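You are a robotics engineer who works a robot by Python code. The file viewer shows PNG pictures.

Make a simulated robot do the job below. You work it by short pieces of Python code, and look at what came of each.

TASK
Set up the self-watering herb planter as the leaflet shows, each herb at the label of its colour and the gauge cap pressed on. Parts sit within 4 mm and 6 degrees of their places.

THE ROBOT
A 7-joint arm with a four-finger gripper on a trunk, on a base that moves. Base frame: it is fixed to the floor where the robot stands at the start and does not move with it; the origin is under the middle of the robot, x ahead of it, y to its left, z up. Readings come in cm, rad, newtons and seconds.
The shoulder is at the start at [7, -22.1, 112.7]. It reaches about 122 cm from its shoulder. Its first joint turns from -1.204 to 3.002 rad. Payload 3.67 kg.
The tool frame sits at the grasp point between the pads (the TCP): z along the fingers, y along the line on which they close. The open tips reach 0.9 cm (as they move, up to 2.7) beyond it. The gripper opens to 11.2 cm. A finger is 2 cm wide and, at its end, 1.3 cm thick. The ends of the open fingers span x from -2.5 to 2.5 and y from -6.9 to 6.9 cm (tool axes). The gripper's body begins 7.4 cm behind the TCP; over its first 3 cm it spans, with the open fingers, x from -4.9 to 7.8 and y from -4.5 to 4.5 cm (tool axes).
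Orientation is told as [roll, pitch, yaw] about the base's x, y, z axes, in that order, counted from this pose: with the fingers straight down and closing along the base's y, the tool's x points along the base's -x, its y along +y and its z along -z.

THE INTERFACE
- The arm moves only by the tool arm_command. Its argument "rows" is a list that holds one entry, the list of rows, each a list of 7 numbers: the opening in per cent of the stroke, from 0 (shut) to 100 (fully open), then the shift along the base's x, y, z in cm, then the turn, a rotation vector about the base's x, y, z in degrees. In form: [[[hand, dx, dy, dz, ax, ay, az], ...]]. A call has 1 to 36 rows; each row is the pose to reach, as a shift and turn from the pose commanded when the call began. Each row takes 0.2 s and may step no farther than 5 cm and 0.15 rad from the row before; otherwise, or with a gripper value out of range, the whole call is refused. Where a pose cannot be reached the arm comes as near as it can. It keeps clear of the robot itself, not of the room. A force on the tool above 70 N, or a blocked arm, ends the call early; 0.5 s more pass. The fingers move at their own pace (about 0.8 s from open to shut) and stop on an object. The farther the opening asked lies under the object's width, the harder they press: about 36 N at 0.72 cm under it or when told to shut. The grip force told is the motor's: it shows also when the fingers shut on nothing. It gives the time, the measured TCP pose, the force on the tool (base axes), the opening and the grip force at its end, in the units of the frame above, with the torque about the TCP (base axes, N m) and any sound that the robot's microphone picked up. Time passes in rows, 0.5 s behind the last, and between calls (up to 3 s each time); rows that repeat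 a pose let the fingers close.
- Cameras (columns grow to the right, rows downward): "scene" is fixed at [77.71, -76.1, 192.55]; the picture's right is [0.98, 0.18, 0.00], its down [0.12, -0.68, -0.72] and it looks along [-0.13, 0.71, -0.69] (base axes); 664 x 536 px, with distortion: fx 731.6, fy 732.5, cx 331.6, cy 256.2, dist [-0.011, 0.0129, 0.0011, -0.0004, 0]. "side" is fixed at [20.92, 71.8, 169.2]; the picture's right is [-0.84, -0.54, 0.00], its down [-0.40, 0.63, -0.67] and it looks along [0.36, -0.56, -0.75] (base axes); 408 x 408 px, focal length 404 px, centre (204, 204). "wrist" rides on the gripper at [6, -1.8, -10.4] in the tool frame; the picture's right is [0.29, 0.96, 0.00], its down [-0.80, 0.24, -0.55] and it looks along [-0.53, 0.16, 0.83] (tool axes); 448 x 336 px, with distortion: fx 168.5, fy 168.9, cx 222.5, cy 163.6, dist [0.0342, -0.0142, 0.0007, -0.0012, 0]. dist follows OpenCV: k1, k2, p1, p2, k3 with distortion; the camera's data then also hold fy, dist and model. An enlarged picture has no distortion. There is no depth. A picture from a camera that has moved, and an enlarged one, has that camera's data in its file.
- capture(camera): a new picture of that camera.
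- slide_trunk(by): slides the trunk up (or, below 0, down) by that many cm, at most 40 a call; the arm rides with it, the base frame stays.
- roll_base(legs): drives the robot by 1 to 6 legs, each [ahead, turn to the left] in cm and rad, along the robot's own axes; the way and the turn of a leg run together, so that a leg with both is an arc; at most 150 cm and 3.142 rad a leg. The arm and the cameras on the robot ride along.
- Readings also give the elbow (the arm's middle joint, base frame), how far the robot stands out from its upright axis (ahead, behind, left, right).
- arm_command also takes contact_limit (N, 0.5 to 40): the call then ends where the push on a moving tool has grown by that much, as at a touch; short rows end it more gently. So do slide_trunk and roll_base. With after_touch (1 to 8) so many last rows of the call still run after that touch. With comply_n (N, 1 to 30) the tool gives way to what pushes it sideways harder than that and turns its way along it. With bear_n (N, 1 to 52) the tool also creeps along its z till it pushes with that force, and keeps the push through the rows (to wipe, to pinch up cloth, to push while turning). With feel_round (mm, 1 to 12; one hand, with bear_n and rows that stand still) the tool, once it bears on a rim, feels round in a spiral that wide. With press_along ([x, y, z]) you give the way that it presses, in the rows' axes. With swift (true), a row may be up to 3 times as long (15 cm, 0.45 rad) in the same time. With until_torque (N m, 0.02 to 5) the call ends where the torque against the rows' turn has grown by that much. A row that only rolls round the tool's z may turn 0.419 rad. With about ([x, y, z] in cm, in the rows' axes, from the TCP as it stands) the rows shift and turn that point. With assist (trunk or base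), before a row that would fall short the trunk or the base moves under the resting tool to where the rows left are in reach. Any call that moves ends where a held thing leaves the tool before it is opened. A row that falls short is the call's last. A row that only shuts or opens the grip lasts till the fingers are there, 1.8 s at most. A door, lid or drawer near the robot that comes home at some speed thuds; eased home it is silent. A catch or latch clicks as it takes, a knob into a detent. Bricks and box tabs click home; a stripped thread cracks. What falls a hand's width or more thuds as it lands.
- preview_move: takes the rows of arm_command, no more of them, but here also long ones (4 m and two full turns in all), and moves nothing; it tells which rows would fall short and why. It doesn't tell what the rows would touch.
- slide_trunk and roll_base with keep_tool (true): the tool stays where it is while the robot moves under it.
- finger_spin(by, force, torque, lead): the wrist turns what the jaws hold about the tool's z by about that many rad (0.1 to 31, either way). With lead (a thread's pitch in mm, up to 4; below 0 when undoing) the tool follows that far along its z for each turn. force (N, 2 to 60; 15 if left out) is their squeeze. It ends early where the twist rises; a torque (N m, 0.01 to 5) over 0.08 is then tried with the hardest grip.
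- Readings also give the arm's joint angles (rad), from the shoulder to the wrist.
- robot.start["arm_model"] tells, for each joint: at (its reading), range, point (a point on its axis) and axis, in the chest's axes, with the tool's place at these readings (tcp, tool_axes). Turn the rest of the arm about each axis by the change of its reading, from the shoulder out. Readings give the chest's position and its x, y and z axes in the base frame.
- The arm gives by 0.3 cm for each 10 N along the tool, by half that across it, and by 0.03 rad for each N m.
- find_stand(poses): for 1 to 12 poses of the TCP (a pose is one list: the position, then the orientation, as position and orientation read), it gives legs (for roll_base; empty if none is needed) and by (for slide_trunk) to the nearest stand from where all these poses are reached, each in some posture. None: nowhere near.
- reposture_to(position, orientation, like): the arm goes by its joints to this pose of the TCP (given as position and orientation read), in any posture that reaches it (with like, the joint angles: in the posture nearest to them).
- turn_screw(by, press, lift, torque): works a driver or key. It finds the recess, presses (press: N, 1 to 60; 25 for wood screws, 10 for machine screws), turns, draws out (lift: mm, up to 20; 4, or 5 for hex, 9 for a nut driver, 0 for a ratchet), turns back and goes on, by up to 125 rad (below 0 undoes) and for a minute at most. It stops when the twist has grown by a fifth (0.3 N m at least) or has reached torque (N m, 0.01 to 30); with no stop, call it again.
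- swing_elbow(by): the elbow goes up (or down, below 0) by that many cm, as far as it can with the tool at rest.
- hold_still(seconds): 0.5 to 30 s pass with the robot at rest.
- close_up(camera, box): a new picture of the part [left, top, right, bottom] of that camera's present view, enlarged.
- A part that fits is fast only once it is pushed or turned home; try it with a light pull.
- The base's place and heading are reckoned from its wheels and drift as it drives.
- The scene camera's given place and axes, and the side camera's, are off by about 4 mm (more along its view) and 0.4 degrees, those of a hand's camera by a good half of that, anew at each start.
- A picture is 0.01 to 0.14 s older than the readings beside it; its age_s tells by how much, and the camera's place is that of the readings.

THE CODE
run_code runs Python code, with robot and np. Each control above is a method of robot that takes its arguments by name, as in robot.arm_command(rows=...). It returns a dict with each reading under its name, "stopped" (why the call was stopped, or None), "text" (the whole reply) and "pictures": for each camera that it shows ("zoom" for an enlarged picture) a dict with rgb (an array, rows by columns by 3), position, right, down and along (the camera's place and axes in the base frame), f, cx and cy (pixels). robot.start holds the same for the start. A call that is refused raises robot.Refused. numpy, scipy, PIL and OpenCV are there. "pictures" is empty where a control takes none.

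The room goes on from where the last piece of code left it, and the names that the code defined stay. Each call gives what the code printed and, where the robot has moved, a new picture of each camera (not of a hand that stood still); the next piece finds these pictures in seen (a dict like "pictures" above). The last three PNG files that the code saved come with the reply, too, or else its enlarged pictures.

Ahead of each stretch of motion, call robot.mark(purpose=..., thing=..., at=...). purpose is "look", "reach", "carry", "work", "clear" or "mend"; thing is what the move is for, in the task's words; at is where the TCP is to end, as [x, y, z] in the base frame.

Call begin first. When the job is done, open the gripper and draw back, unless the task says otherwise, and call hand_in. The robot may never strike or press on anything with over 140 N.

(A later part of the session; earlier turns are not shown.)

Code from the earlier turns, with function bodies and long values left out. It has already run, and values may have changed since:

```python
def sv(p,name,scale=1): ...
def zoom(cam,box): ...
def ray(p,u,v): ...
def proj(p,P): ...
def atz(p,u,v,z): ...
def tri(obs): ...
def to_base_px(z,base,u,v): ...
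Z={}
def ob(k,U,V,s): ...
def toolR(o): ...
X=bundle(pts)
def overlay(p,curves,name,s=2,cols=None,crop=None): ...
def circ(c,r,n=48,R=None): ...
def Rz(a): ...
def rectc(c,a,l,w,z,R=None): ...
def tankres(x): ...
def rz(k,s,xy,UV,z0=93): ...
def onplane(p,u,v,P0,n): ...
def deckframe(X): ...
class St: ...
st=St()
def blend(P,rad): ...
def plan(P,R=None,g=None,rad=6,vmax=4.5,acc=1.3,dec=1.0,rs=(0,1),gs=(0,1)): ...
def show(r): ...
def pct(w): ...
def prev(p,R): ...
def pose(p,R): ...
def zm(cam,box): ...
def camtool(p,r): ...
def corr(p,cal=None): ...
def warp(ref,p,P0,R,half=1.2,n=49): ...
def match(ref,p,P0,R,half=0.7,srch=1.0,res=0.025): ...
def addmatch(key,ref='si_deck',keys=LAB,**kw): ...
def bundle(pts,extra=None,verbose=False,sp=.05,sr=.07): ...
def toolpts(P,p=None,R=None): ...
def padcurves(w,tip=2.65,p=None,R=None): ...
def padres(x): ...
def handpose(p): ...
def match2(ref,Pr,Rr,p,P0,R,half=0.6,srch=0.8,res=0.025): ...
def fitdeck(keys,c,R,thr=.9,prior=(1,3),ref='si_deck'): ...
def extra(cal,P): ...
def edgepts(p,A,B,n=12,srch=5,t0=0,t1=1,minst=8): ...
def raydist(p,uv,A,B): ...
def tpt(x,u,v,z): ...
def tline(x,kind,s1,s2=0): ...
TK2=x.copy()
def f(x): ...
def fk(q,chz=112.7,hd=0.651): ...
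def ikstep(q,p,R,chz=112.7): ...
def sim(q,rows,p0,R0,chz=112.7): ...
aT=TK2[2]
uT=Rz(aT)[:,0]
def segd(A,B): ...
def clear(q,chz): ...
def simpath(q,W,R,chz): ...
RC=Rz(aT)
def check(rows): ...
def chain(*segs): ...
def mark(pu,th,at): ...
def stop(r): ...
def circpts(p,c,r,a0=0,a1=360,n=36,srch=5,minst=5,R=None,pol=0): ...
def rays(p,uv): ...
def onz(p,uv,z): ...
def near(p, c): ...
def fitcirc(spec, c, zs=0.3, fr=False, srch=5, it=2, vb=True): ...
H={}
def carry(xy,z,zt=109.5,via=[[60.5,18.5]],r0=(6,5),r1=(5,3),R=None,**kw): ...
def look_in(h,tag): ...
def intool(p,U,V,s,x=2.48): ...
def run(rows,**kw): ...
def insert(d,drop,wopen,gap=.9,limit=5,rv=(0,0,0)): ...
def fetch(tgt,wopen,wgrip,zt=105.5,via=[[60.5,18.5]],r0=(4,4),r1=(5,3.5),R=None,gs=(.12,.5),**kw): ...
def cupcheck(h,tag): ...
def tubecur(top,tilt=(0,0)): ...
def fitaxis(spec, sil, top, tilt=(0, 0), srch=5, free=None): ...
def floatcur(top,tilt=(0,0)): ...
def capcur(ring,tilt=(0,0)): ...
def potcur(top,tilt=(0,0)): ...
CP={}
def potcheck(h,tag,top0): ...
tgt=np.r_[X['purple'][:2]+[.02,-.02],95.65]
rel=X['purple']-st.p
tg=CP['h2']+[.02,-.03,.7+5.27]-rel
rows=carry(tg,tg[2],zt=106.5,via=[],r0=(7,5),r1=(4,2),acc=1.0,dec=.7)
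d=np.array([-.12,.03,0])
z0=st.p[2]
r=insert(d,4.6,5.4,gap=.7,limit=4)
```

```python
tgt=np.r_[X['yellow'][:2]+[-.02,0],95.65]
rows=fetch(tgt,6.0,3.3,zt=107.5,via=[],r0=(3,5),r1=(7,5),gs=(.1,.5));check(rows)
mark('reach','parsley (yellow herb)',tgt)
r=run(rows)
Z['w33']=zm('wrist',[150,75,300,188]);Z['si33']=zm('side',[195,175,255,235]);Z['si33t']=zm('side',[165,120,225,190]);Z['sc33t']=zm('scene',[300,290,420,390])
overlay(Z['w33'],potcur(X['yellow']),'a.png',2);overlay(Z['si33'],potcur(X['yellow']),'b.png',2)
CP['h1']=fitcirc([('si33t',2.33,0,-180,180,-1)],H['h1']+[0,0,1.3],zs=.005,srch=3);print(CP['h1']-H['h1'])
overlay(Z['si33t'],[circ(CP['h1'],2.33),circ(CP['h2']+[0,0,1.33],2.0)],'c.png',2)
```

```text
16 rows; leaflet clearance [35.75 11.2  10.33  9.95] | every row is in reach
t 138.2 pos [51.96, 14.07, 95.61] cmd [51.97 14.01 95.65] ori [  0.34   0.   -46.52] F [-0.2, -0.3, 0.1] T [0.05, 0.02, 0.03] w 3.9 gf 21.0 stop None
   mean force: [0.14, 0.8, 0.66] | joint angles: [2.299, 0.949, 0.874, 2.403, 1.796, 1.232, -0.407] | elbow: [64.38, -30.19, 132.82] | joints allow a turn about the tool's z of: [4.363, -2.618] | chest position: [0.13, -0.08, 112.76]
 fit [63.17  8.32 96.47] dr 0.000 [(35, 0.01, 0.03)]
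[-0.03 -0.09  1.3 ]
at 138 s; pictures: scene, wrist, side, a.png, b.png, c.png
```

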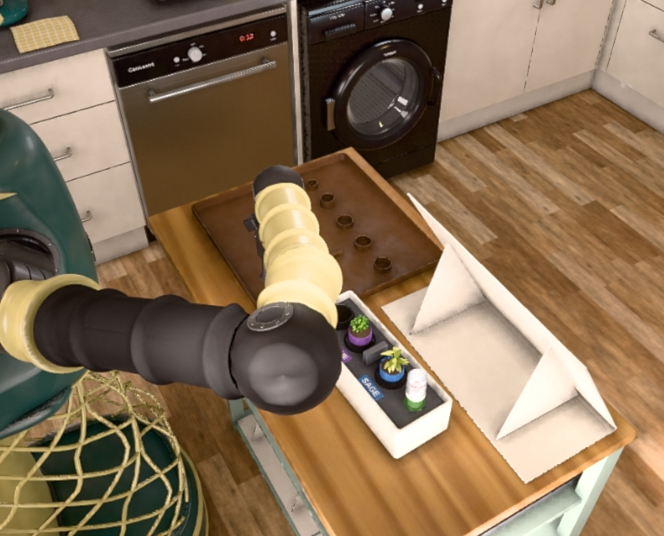

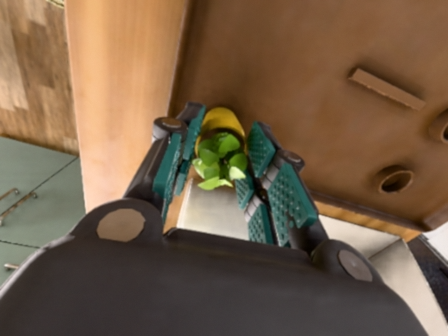

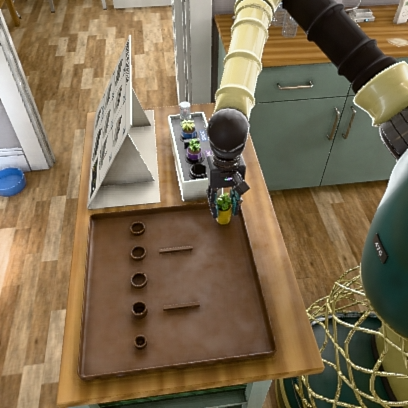

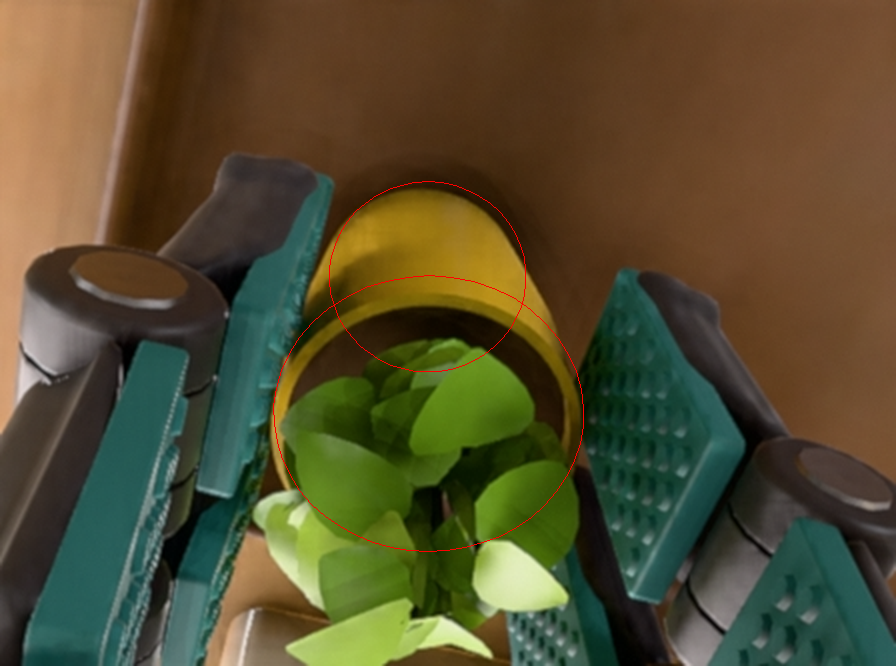

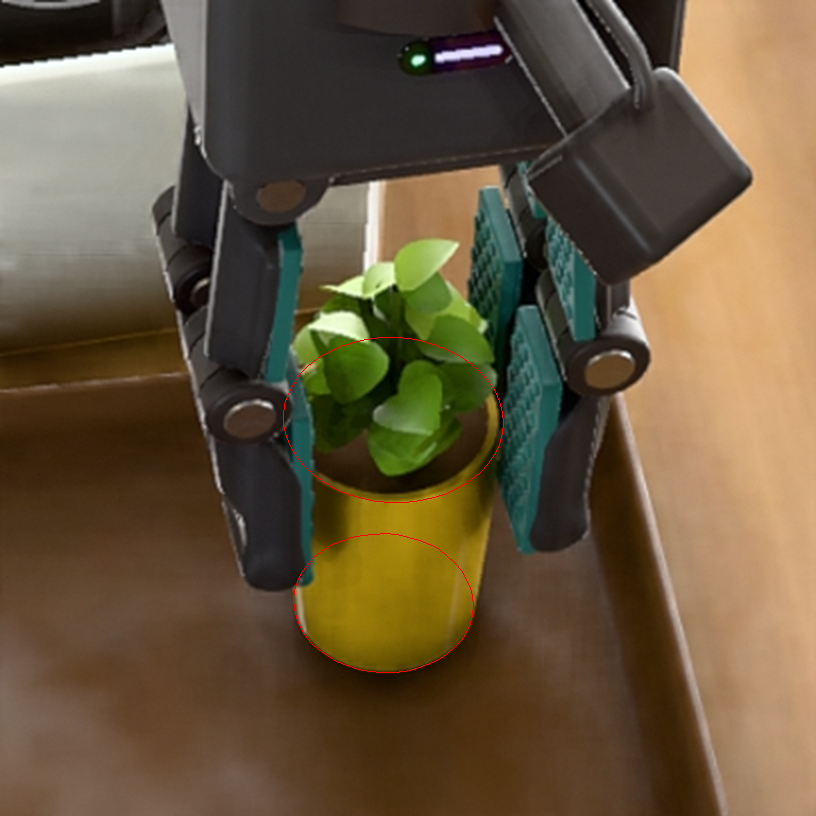

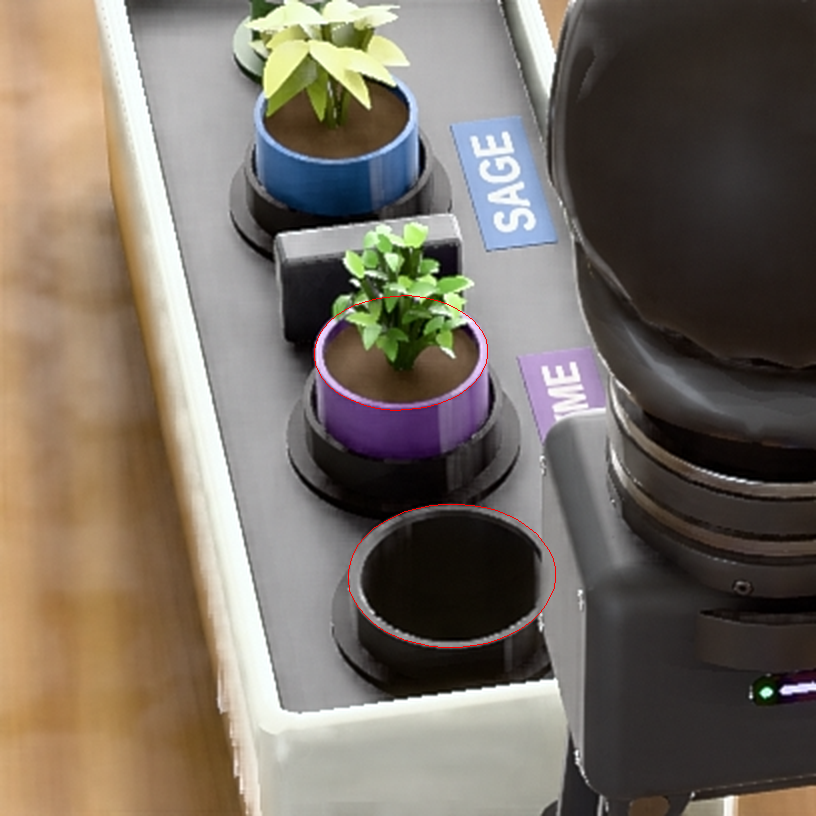

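```python
rel=X['yellow']+uT*.08-st.p
tg=CP['h1']+[-.04,.03,.7+5.27]-rel
rows=carry(tg,tg[2],zt=106,via=[],r0=(6,4),r1=(4,1.8),acc=1.0,dec=.7);check(rows)
mark('carry','parsley (yellow herb)',tg-[0,0,4.5])
r=run(rows)
top,bot,tl=potcheck('h1','34',st.p+rel+[.04,-.03,0])
```

```text
11 rows; leaflet clearance [36.06 13.7  11.09 10.51] | every row is in reach
t 140.9 pos [63.12, 8.48, 103.58] cmd [ 63.05   8.4  103.76] ori [  0.23  -0.06 -46.7 ] F [0.3, 0.3, -0.5] T [0.03, 0.01, 0.0] w 3.9 gf 21.1 stop None
   joint angles: [2.416, 1.147, 0.894, 2.227, 1.887, 1.475, -0.726] | elbow: [61.12, -39.64, 129.51] | joints allow a turn about the tool's z of: [4.538, -2.269] | chest position: [0.12, -0.01, 112.88]
axis [ 63.27   8.26 102.41] [1.02 1.61] [(11, -0.0, 0.04), (16, -0.0, 0.01), (11, 0.0, 0.01), (1, -0.05, 0.0)]
top-cup [ 0.11 -0.05  5.94] bot-cup [-0.04  0.04  0.69]
at 141 s; pictures: scene, wrist, side, a.png, b.png, c.png
```

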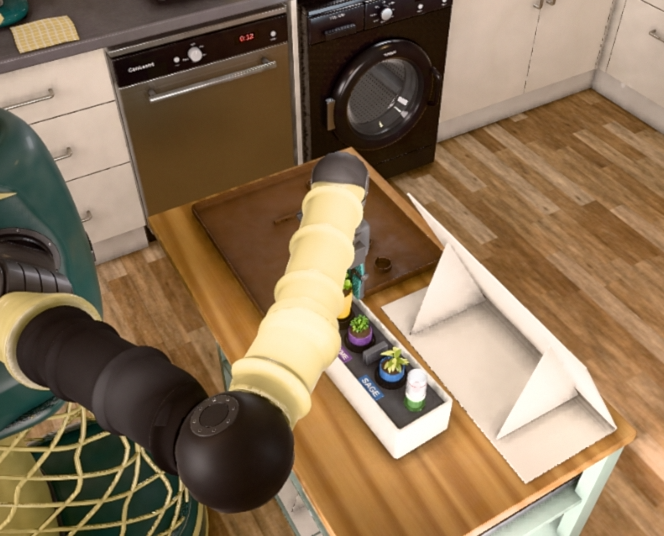

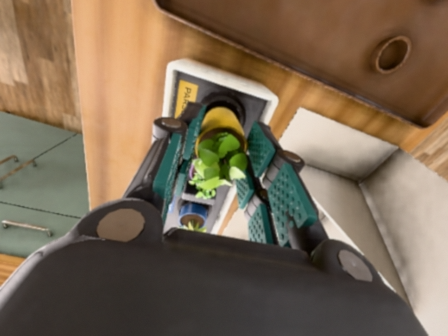

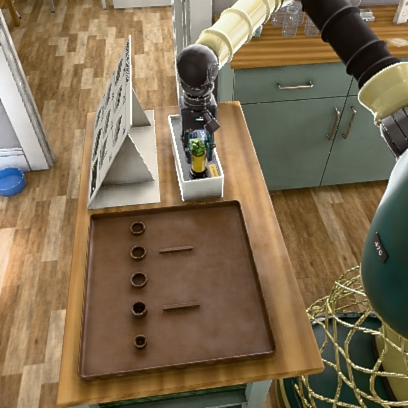

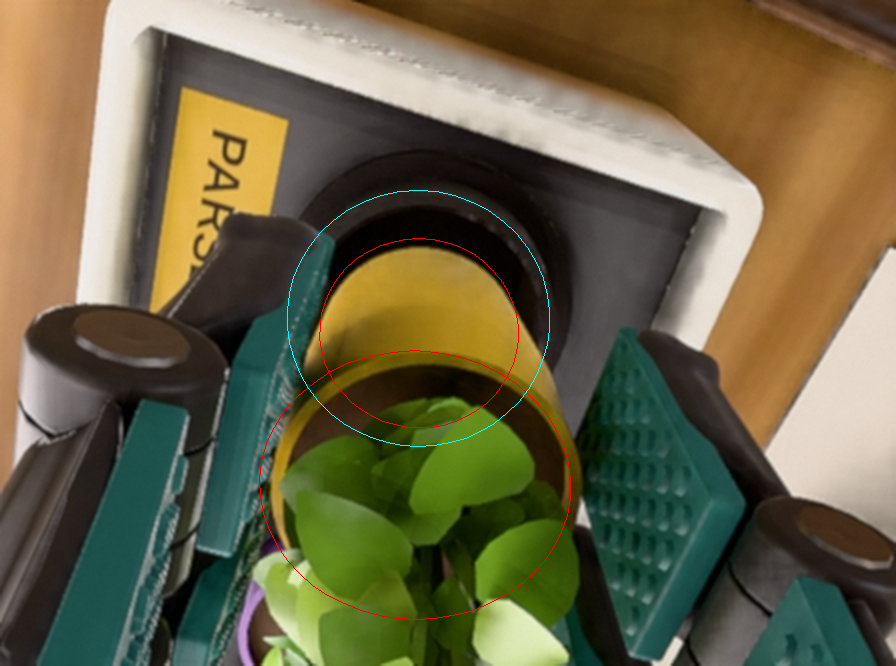

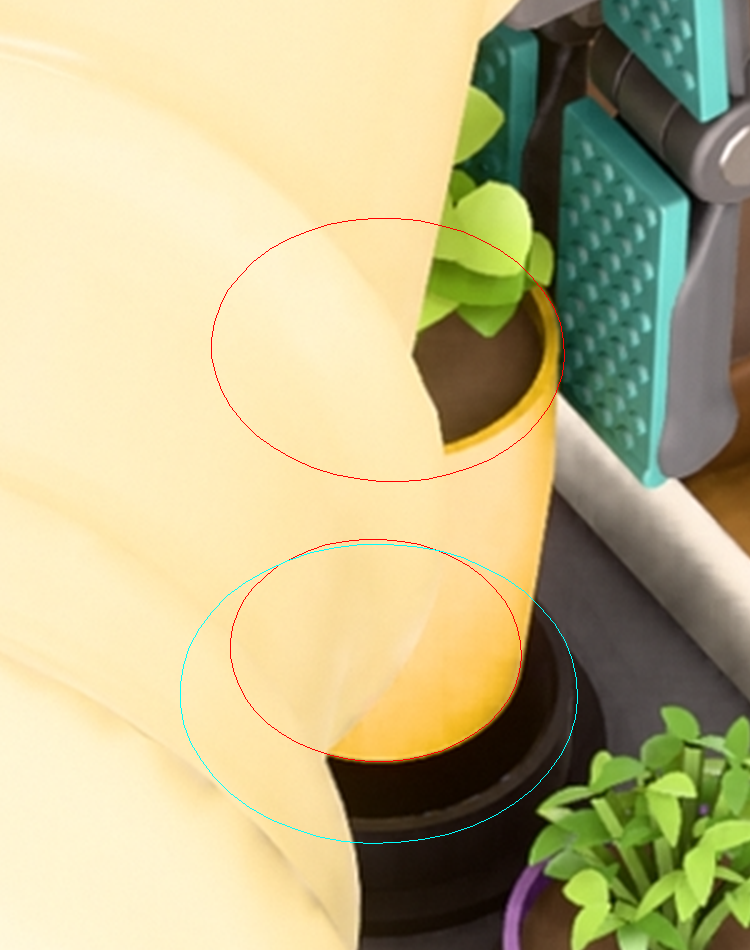

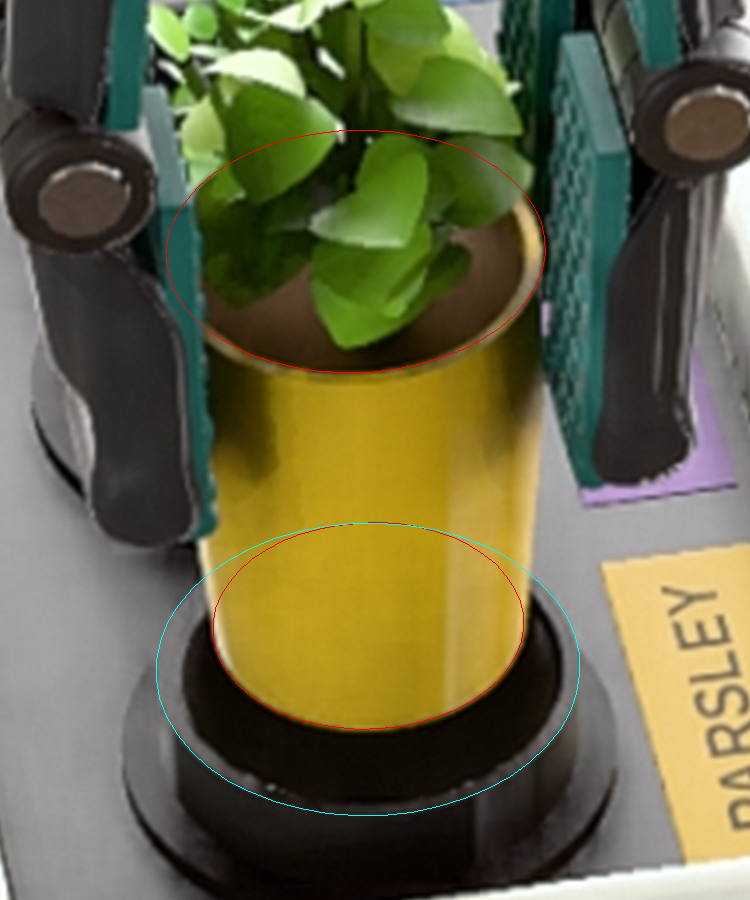

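```python
d=np.array([.01,0,0])
mark('carry','parsley (yellow herb)',st.p+d-[0,0,4.48])
r=insert(d,4.48,5.5,gap=.7,limit=4)
assert r['gripper_width']>5
end=np.array([50.,22.,116.])
rows=plan([[st.p[0],st.p[1],112],end],None,100.,rad=[(6,8)],gs=(.25,.9));check(rows)
mark('clear','herb planter',end)
r=run(rows)
Z['scF']=zm('scene',[285,285,465,465]);Z['siF']=zm('side',[145,95,255,205]);Z['wF']=zm('wrist',[0,60,200,260])
sv(Z['scF'],'a.png',2);sv(Z['siF'],'b.png',3)
```

```text
t 143.9 pos [63.22, 8.45, 99.24] cmd [63.06  8.4  99.28] ori [  0.23  -0.06 -46.7 ] F [0.8, 0.7, 0.8] T [0.0, 0.0, 0.05] w 5.47 gf 0.0 stop stopped in row 12: the force on the tool changed by as much as was asked; the commanded pose now lies on the row's line, as far along as the tool got
   joint angles: [2.365, 1.15, 0.853, 2.248, 1.817, 1.412, -0.712] | elbow: [61.4, -39.34, 128.11] | joints allow a turn about the tool's z of: [4.538, -2.269] | chest position: [0.11, -0.0, 112.88] | stopped in row 12: the force on the tool changed by as much as was asked; the commanded pose now lies on the row's line, as far along as the tool got
11 rows; leaflet clearance [41.02 11.64 10.73 10.37] | every row is in reach
t 146.5 pos [50.0, 22.14, 116.13] cmd [ 50.  22. 116.] ori [  0.4   -0.23 -46.58] F [0.0, -0.3, 0.3] T [0.02, 0.0, -0.03] w 11.18 gf 0.0 stop None
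   joint angles: [2.487, 0.764, 1.086, 2.168, 2.199, 1.417, -0.485] | elbow: [59.5, -24.69, 143.48] | joints allow a turn about the tool's z of: [4.014, -2.618] | chest position: [0.15, -0.01, 112.91]
at 146 s; pictures: scene, wrist, side, a.png, b.png
```

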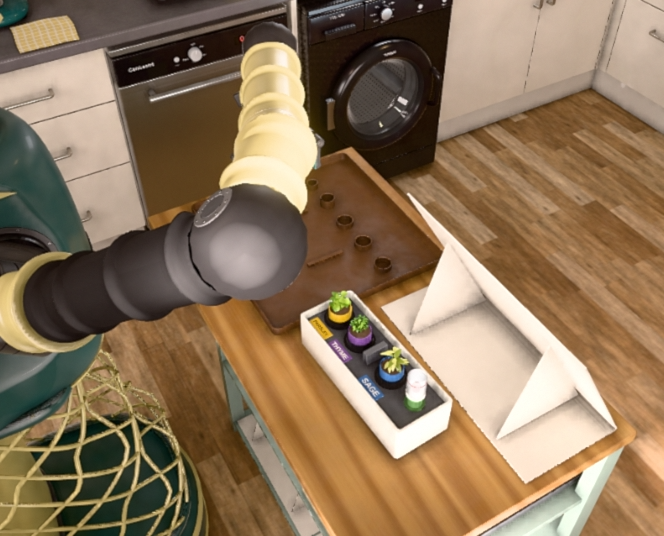

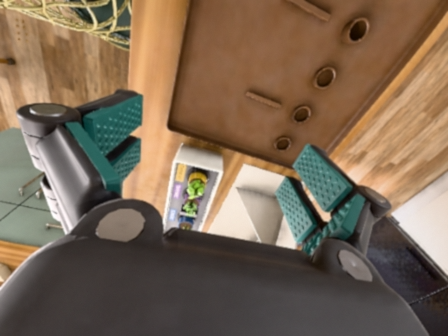

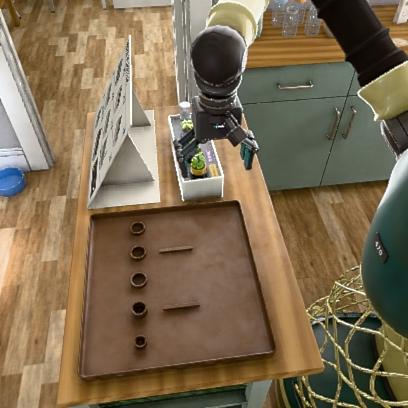

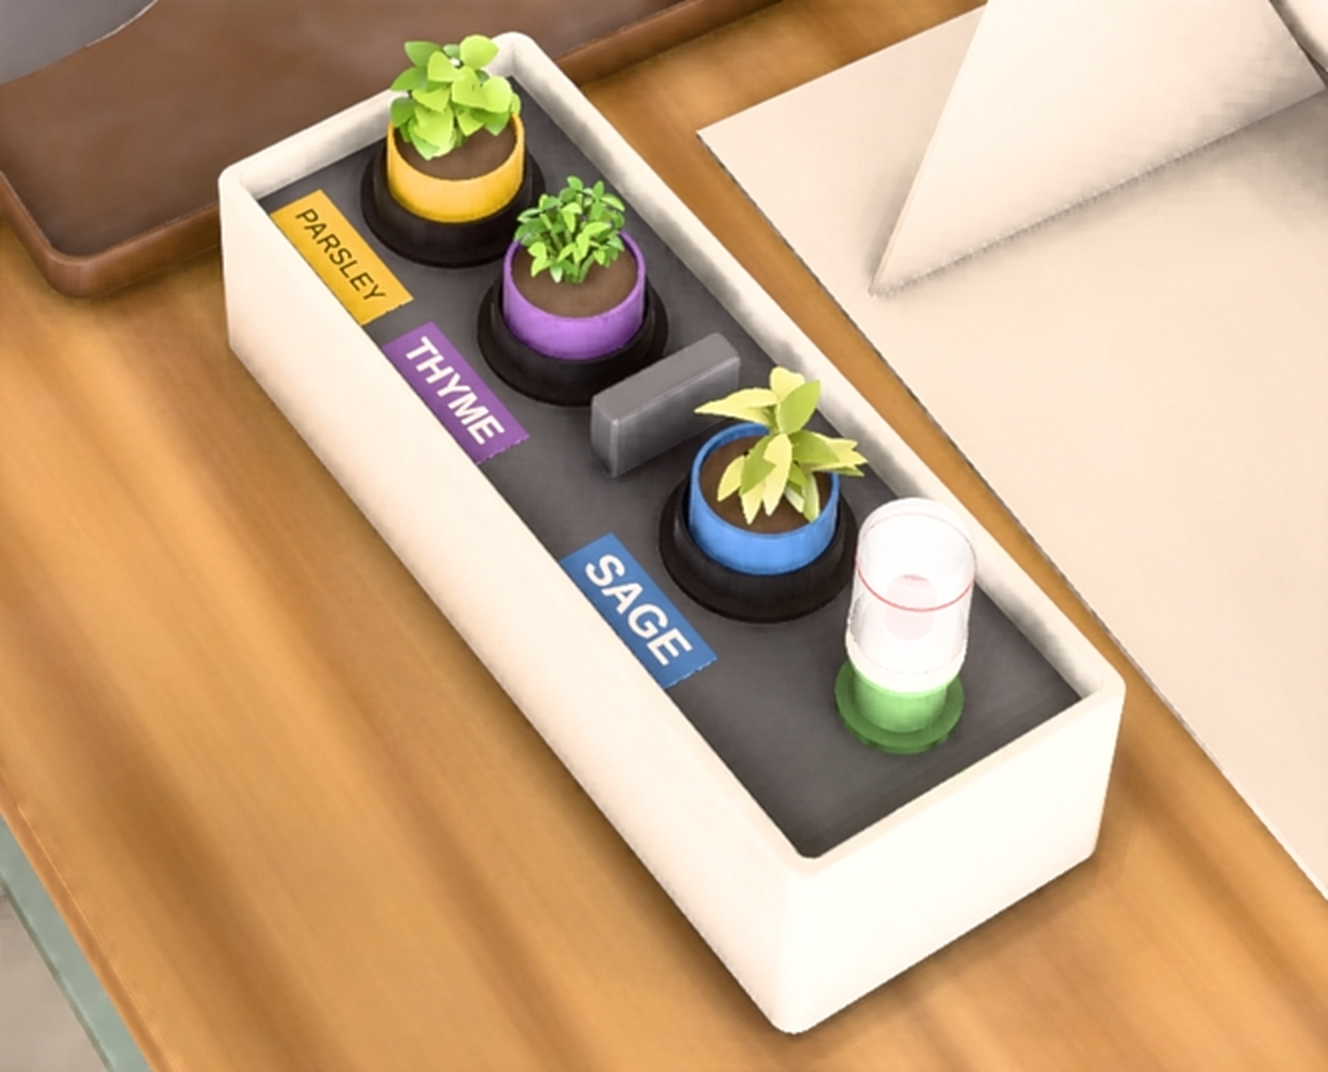

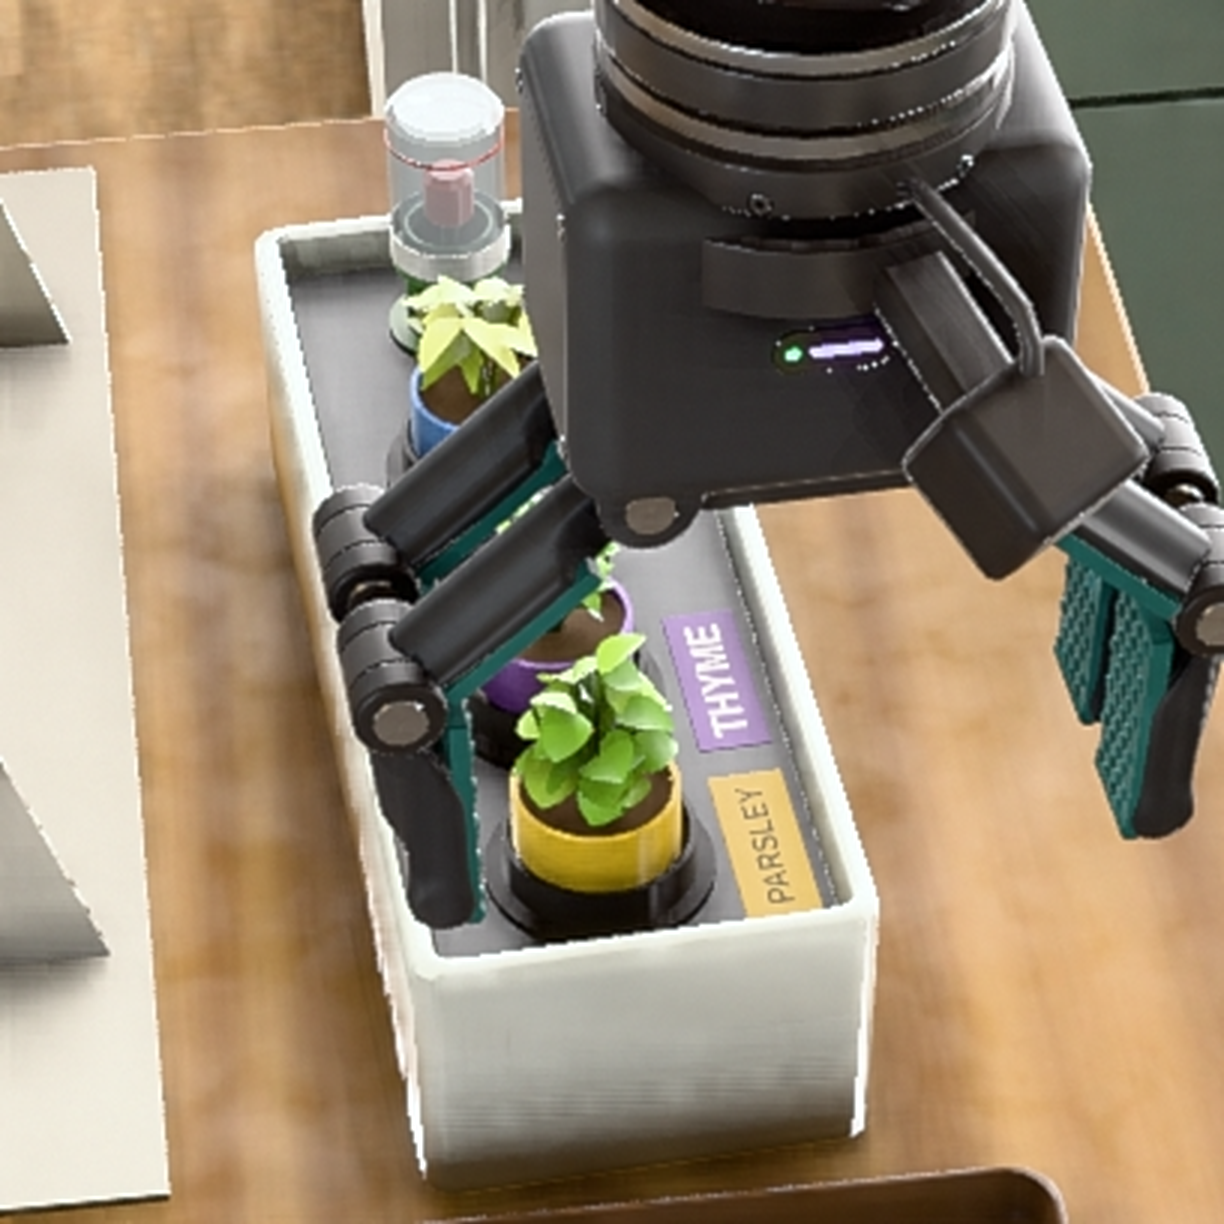

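```python
Z['scF1']=zm('scene',[295,280,405,370]);Z['scF2']=zm('scene',[350,335,460,425])
ideal={k:np.array([TK2[0],TK2[1],95.2])+Rz(aT)@[u_,.6,0] for k,u_ in(('h1',-10.53),('h2',-4.53),('h3',4.47),('h4',10.77))}
cur=[]
for k in('h1','h2','h3'): cur+=[circ(ideal[k]+[0,0,2.72],2.0),circ(ideal[k],2.73)]
cur+=[circ(ideal['h4'],1.7),circ(ideal['h4']+[0,0,6.13],1.56),rectc(TK2,aT,TK2[3]-.1,TK2[4]-.1,TK2[6])]
overlay(Z['scF1'],cur,'a.png',1.7);overlay(Z['scF2'],cur,'b.png',1.7)
for k,key in(('h1','scF1'),('h2','scF1'),('h3','scF2')):
    c=fitcirc([(key,2.73,0,-70,30,0)],ideal[k],zs=.01,srch=4,vb=False);print(k,'cup flange off',c-ideal[k])
```

```text
h1 cup flange off [-0.11 -0.03  0.  ]
h2 cup flange off [ 0.01 -0.07  0.  ]
h3 cup flange off [-0.02  0.05  0.  ]
at 146 s; pictures: a.png, b.png
```

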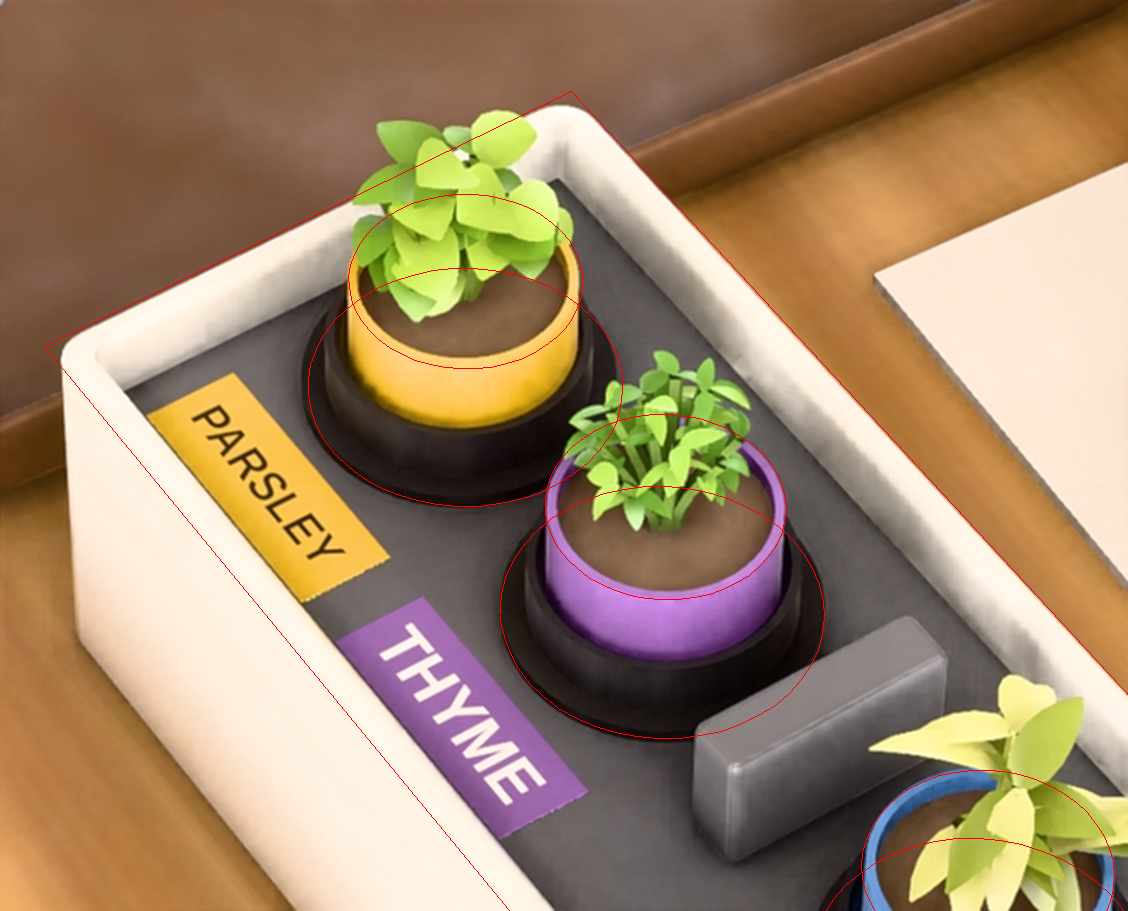

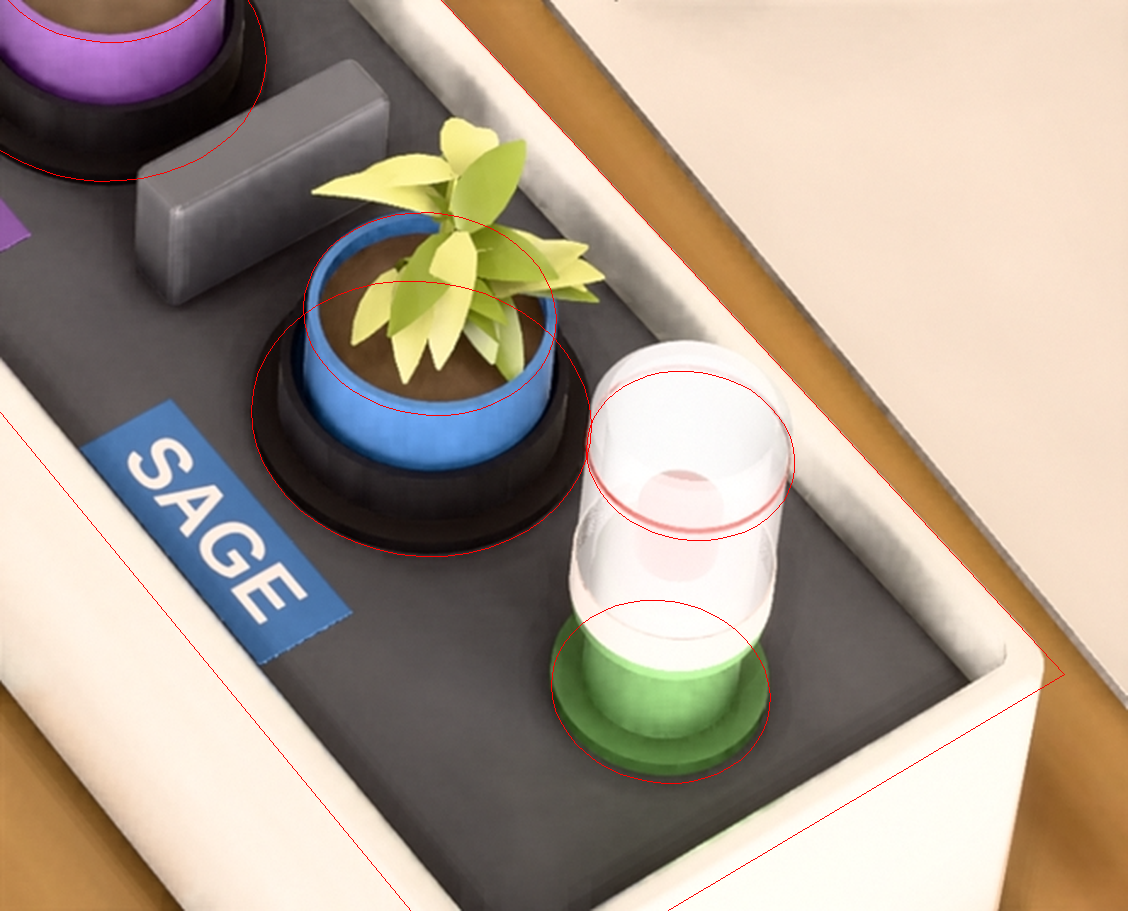

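Request:
hand_in()

```text
Handed in.
```

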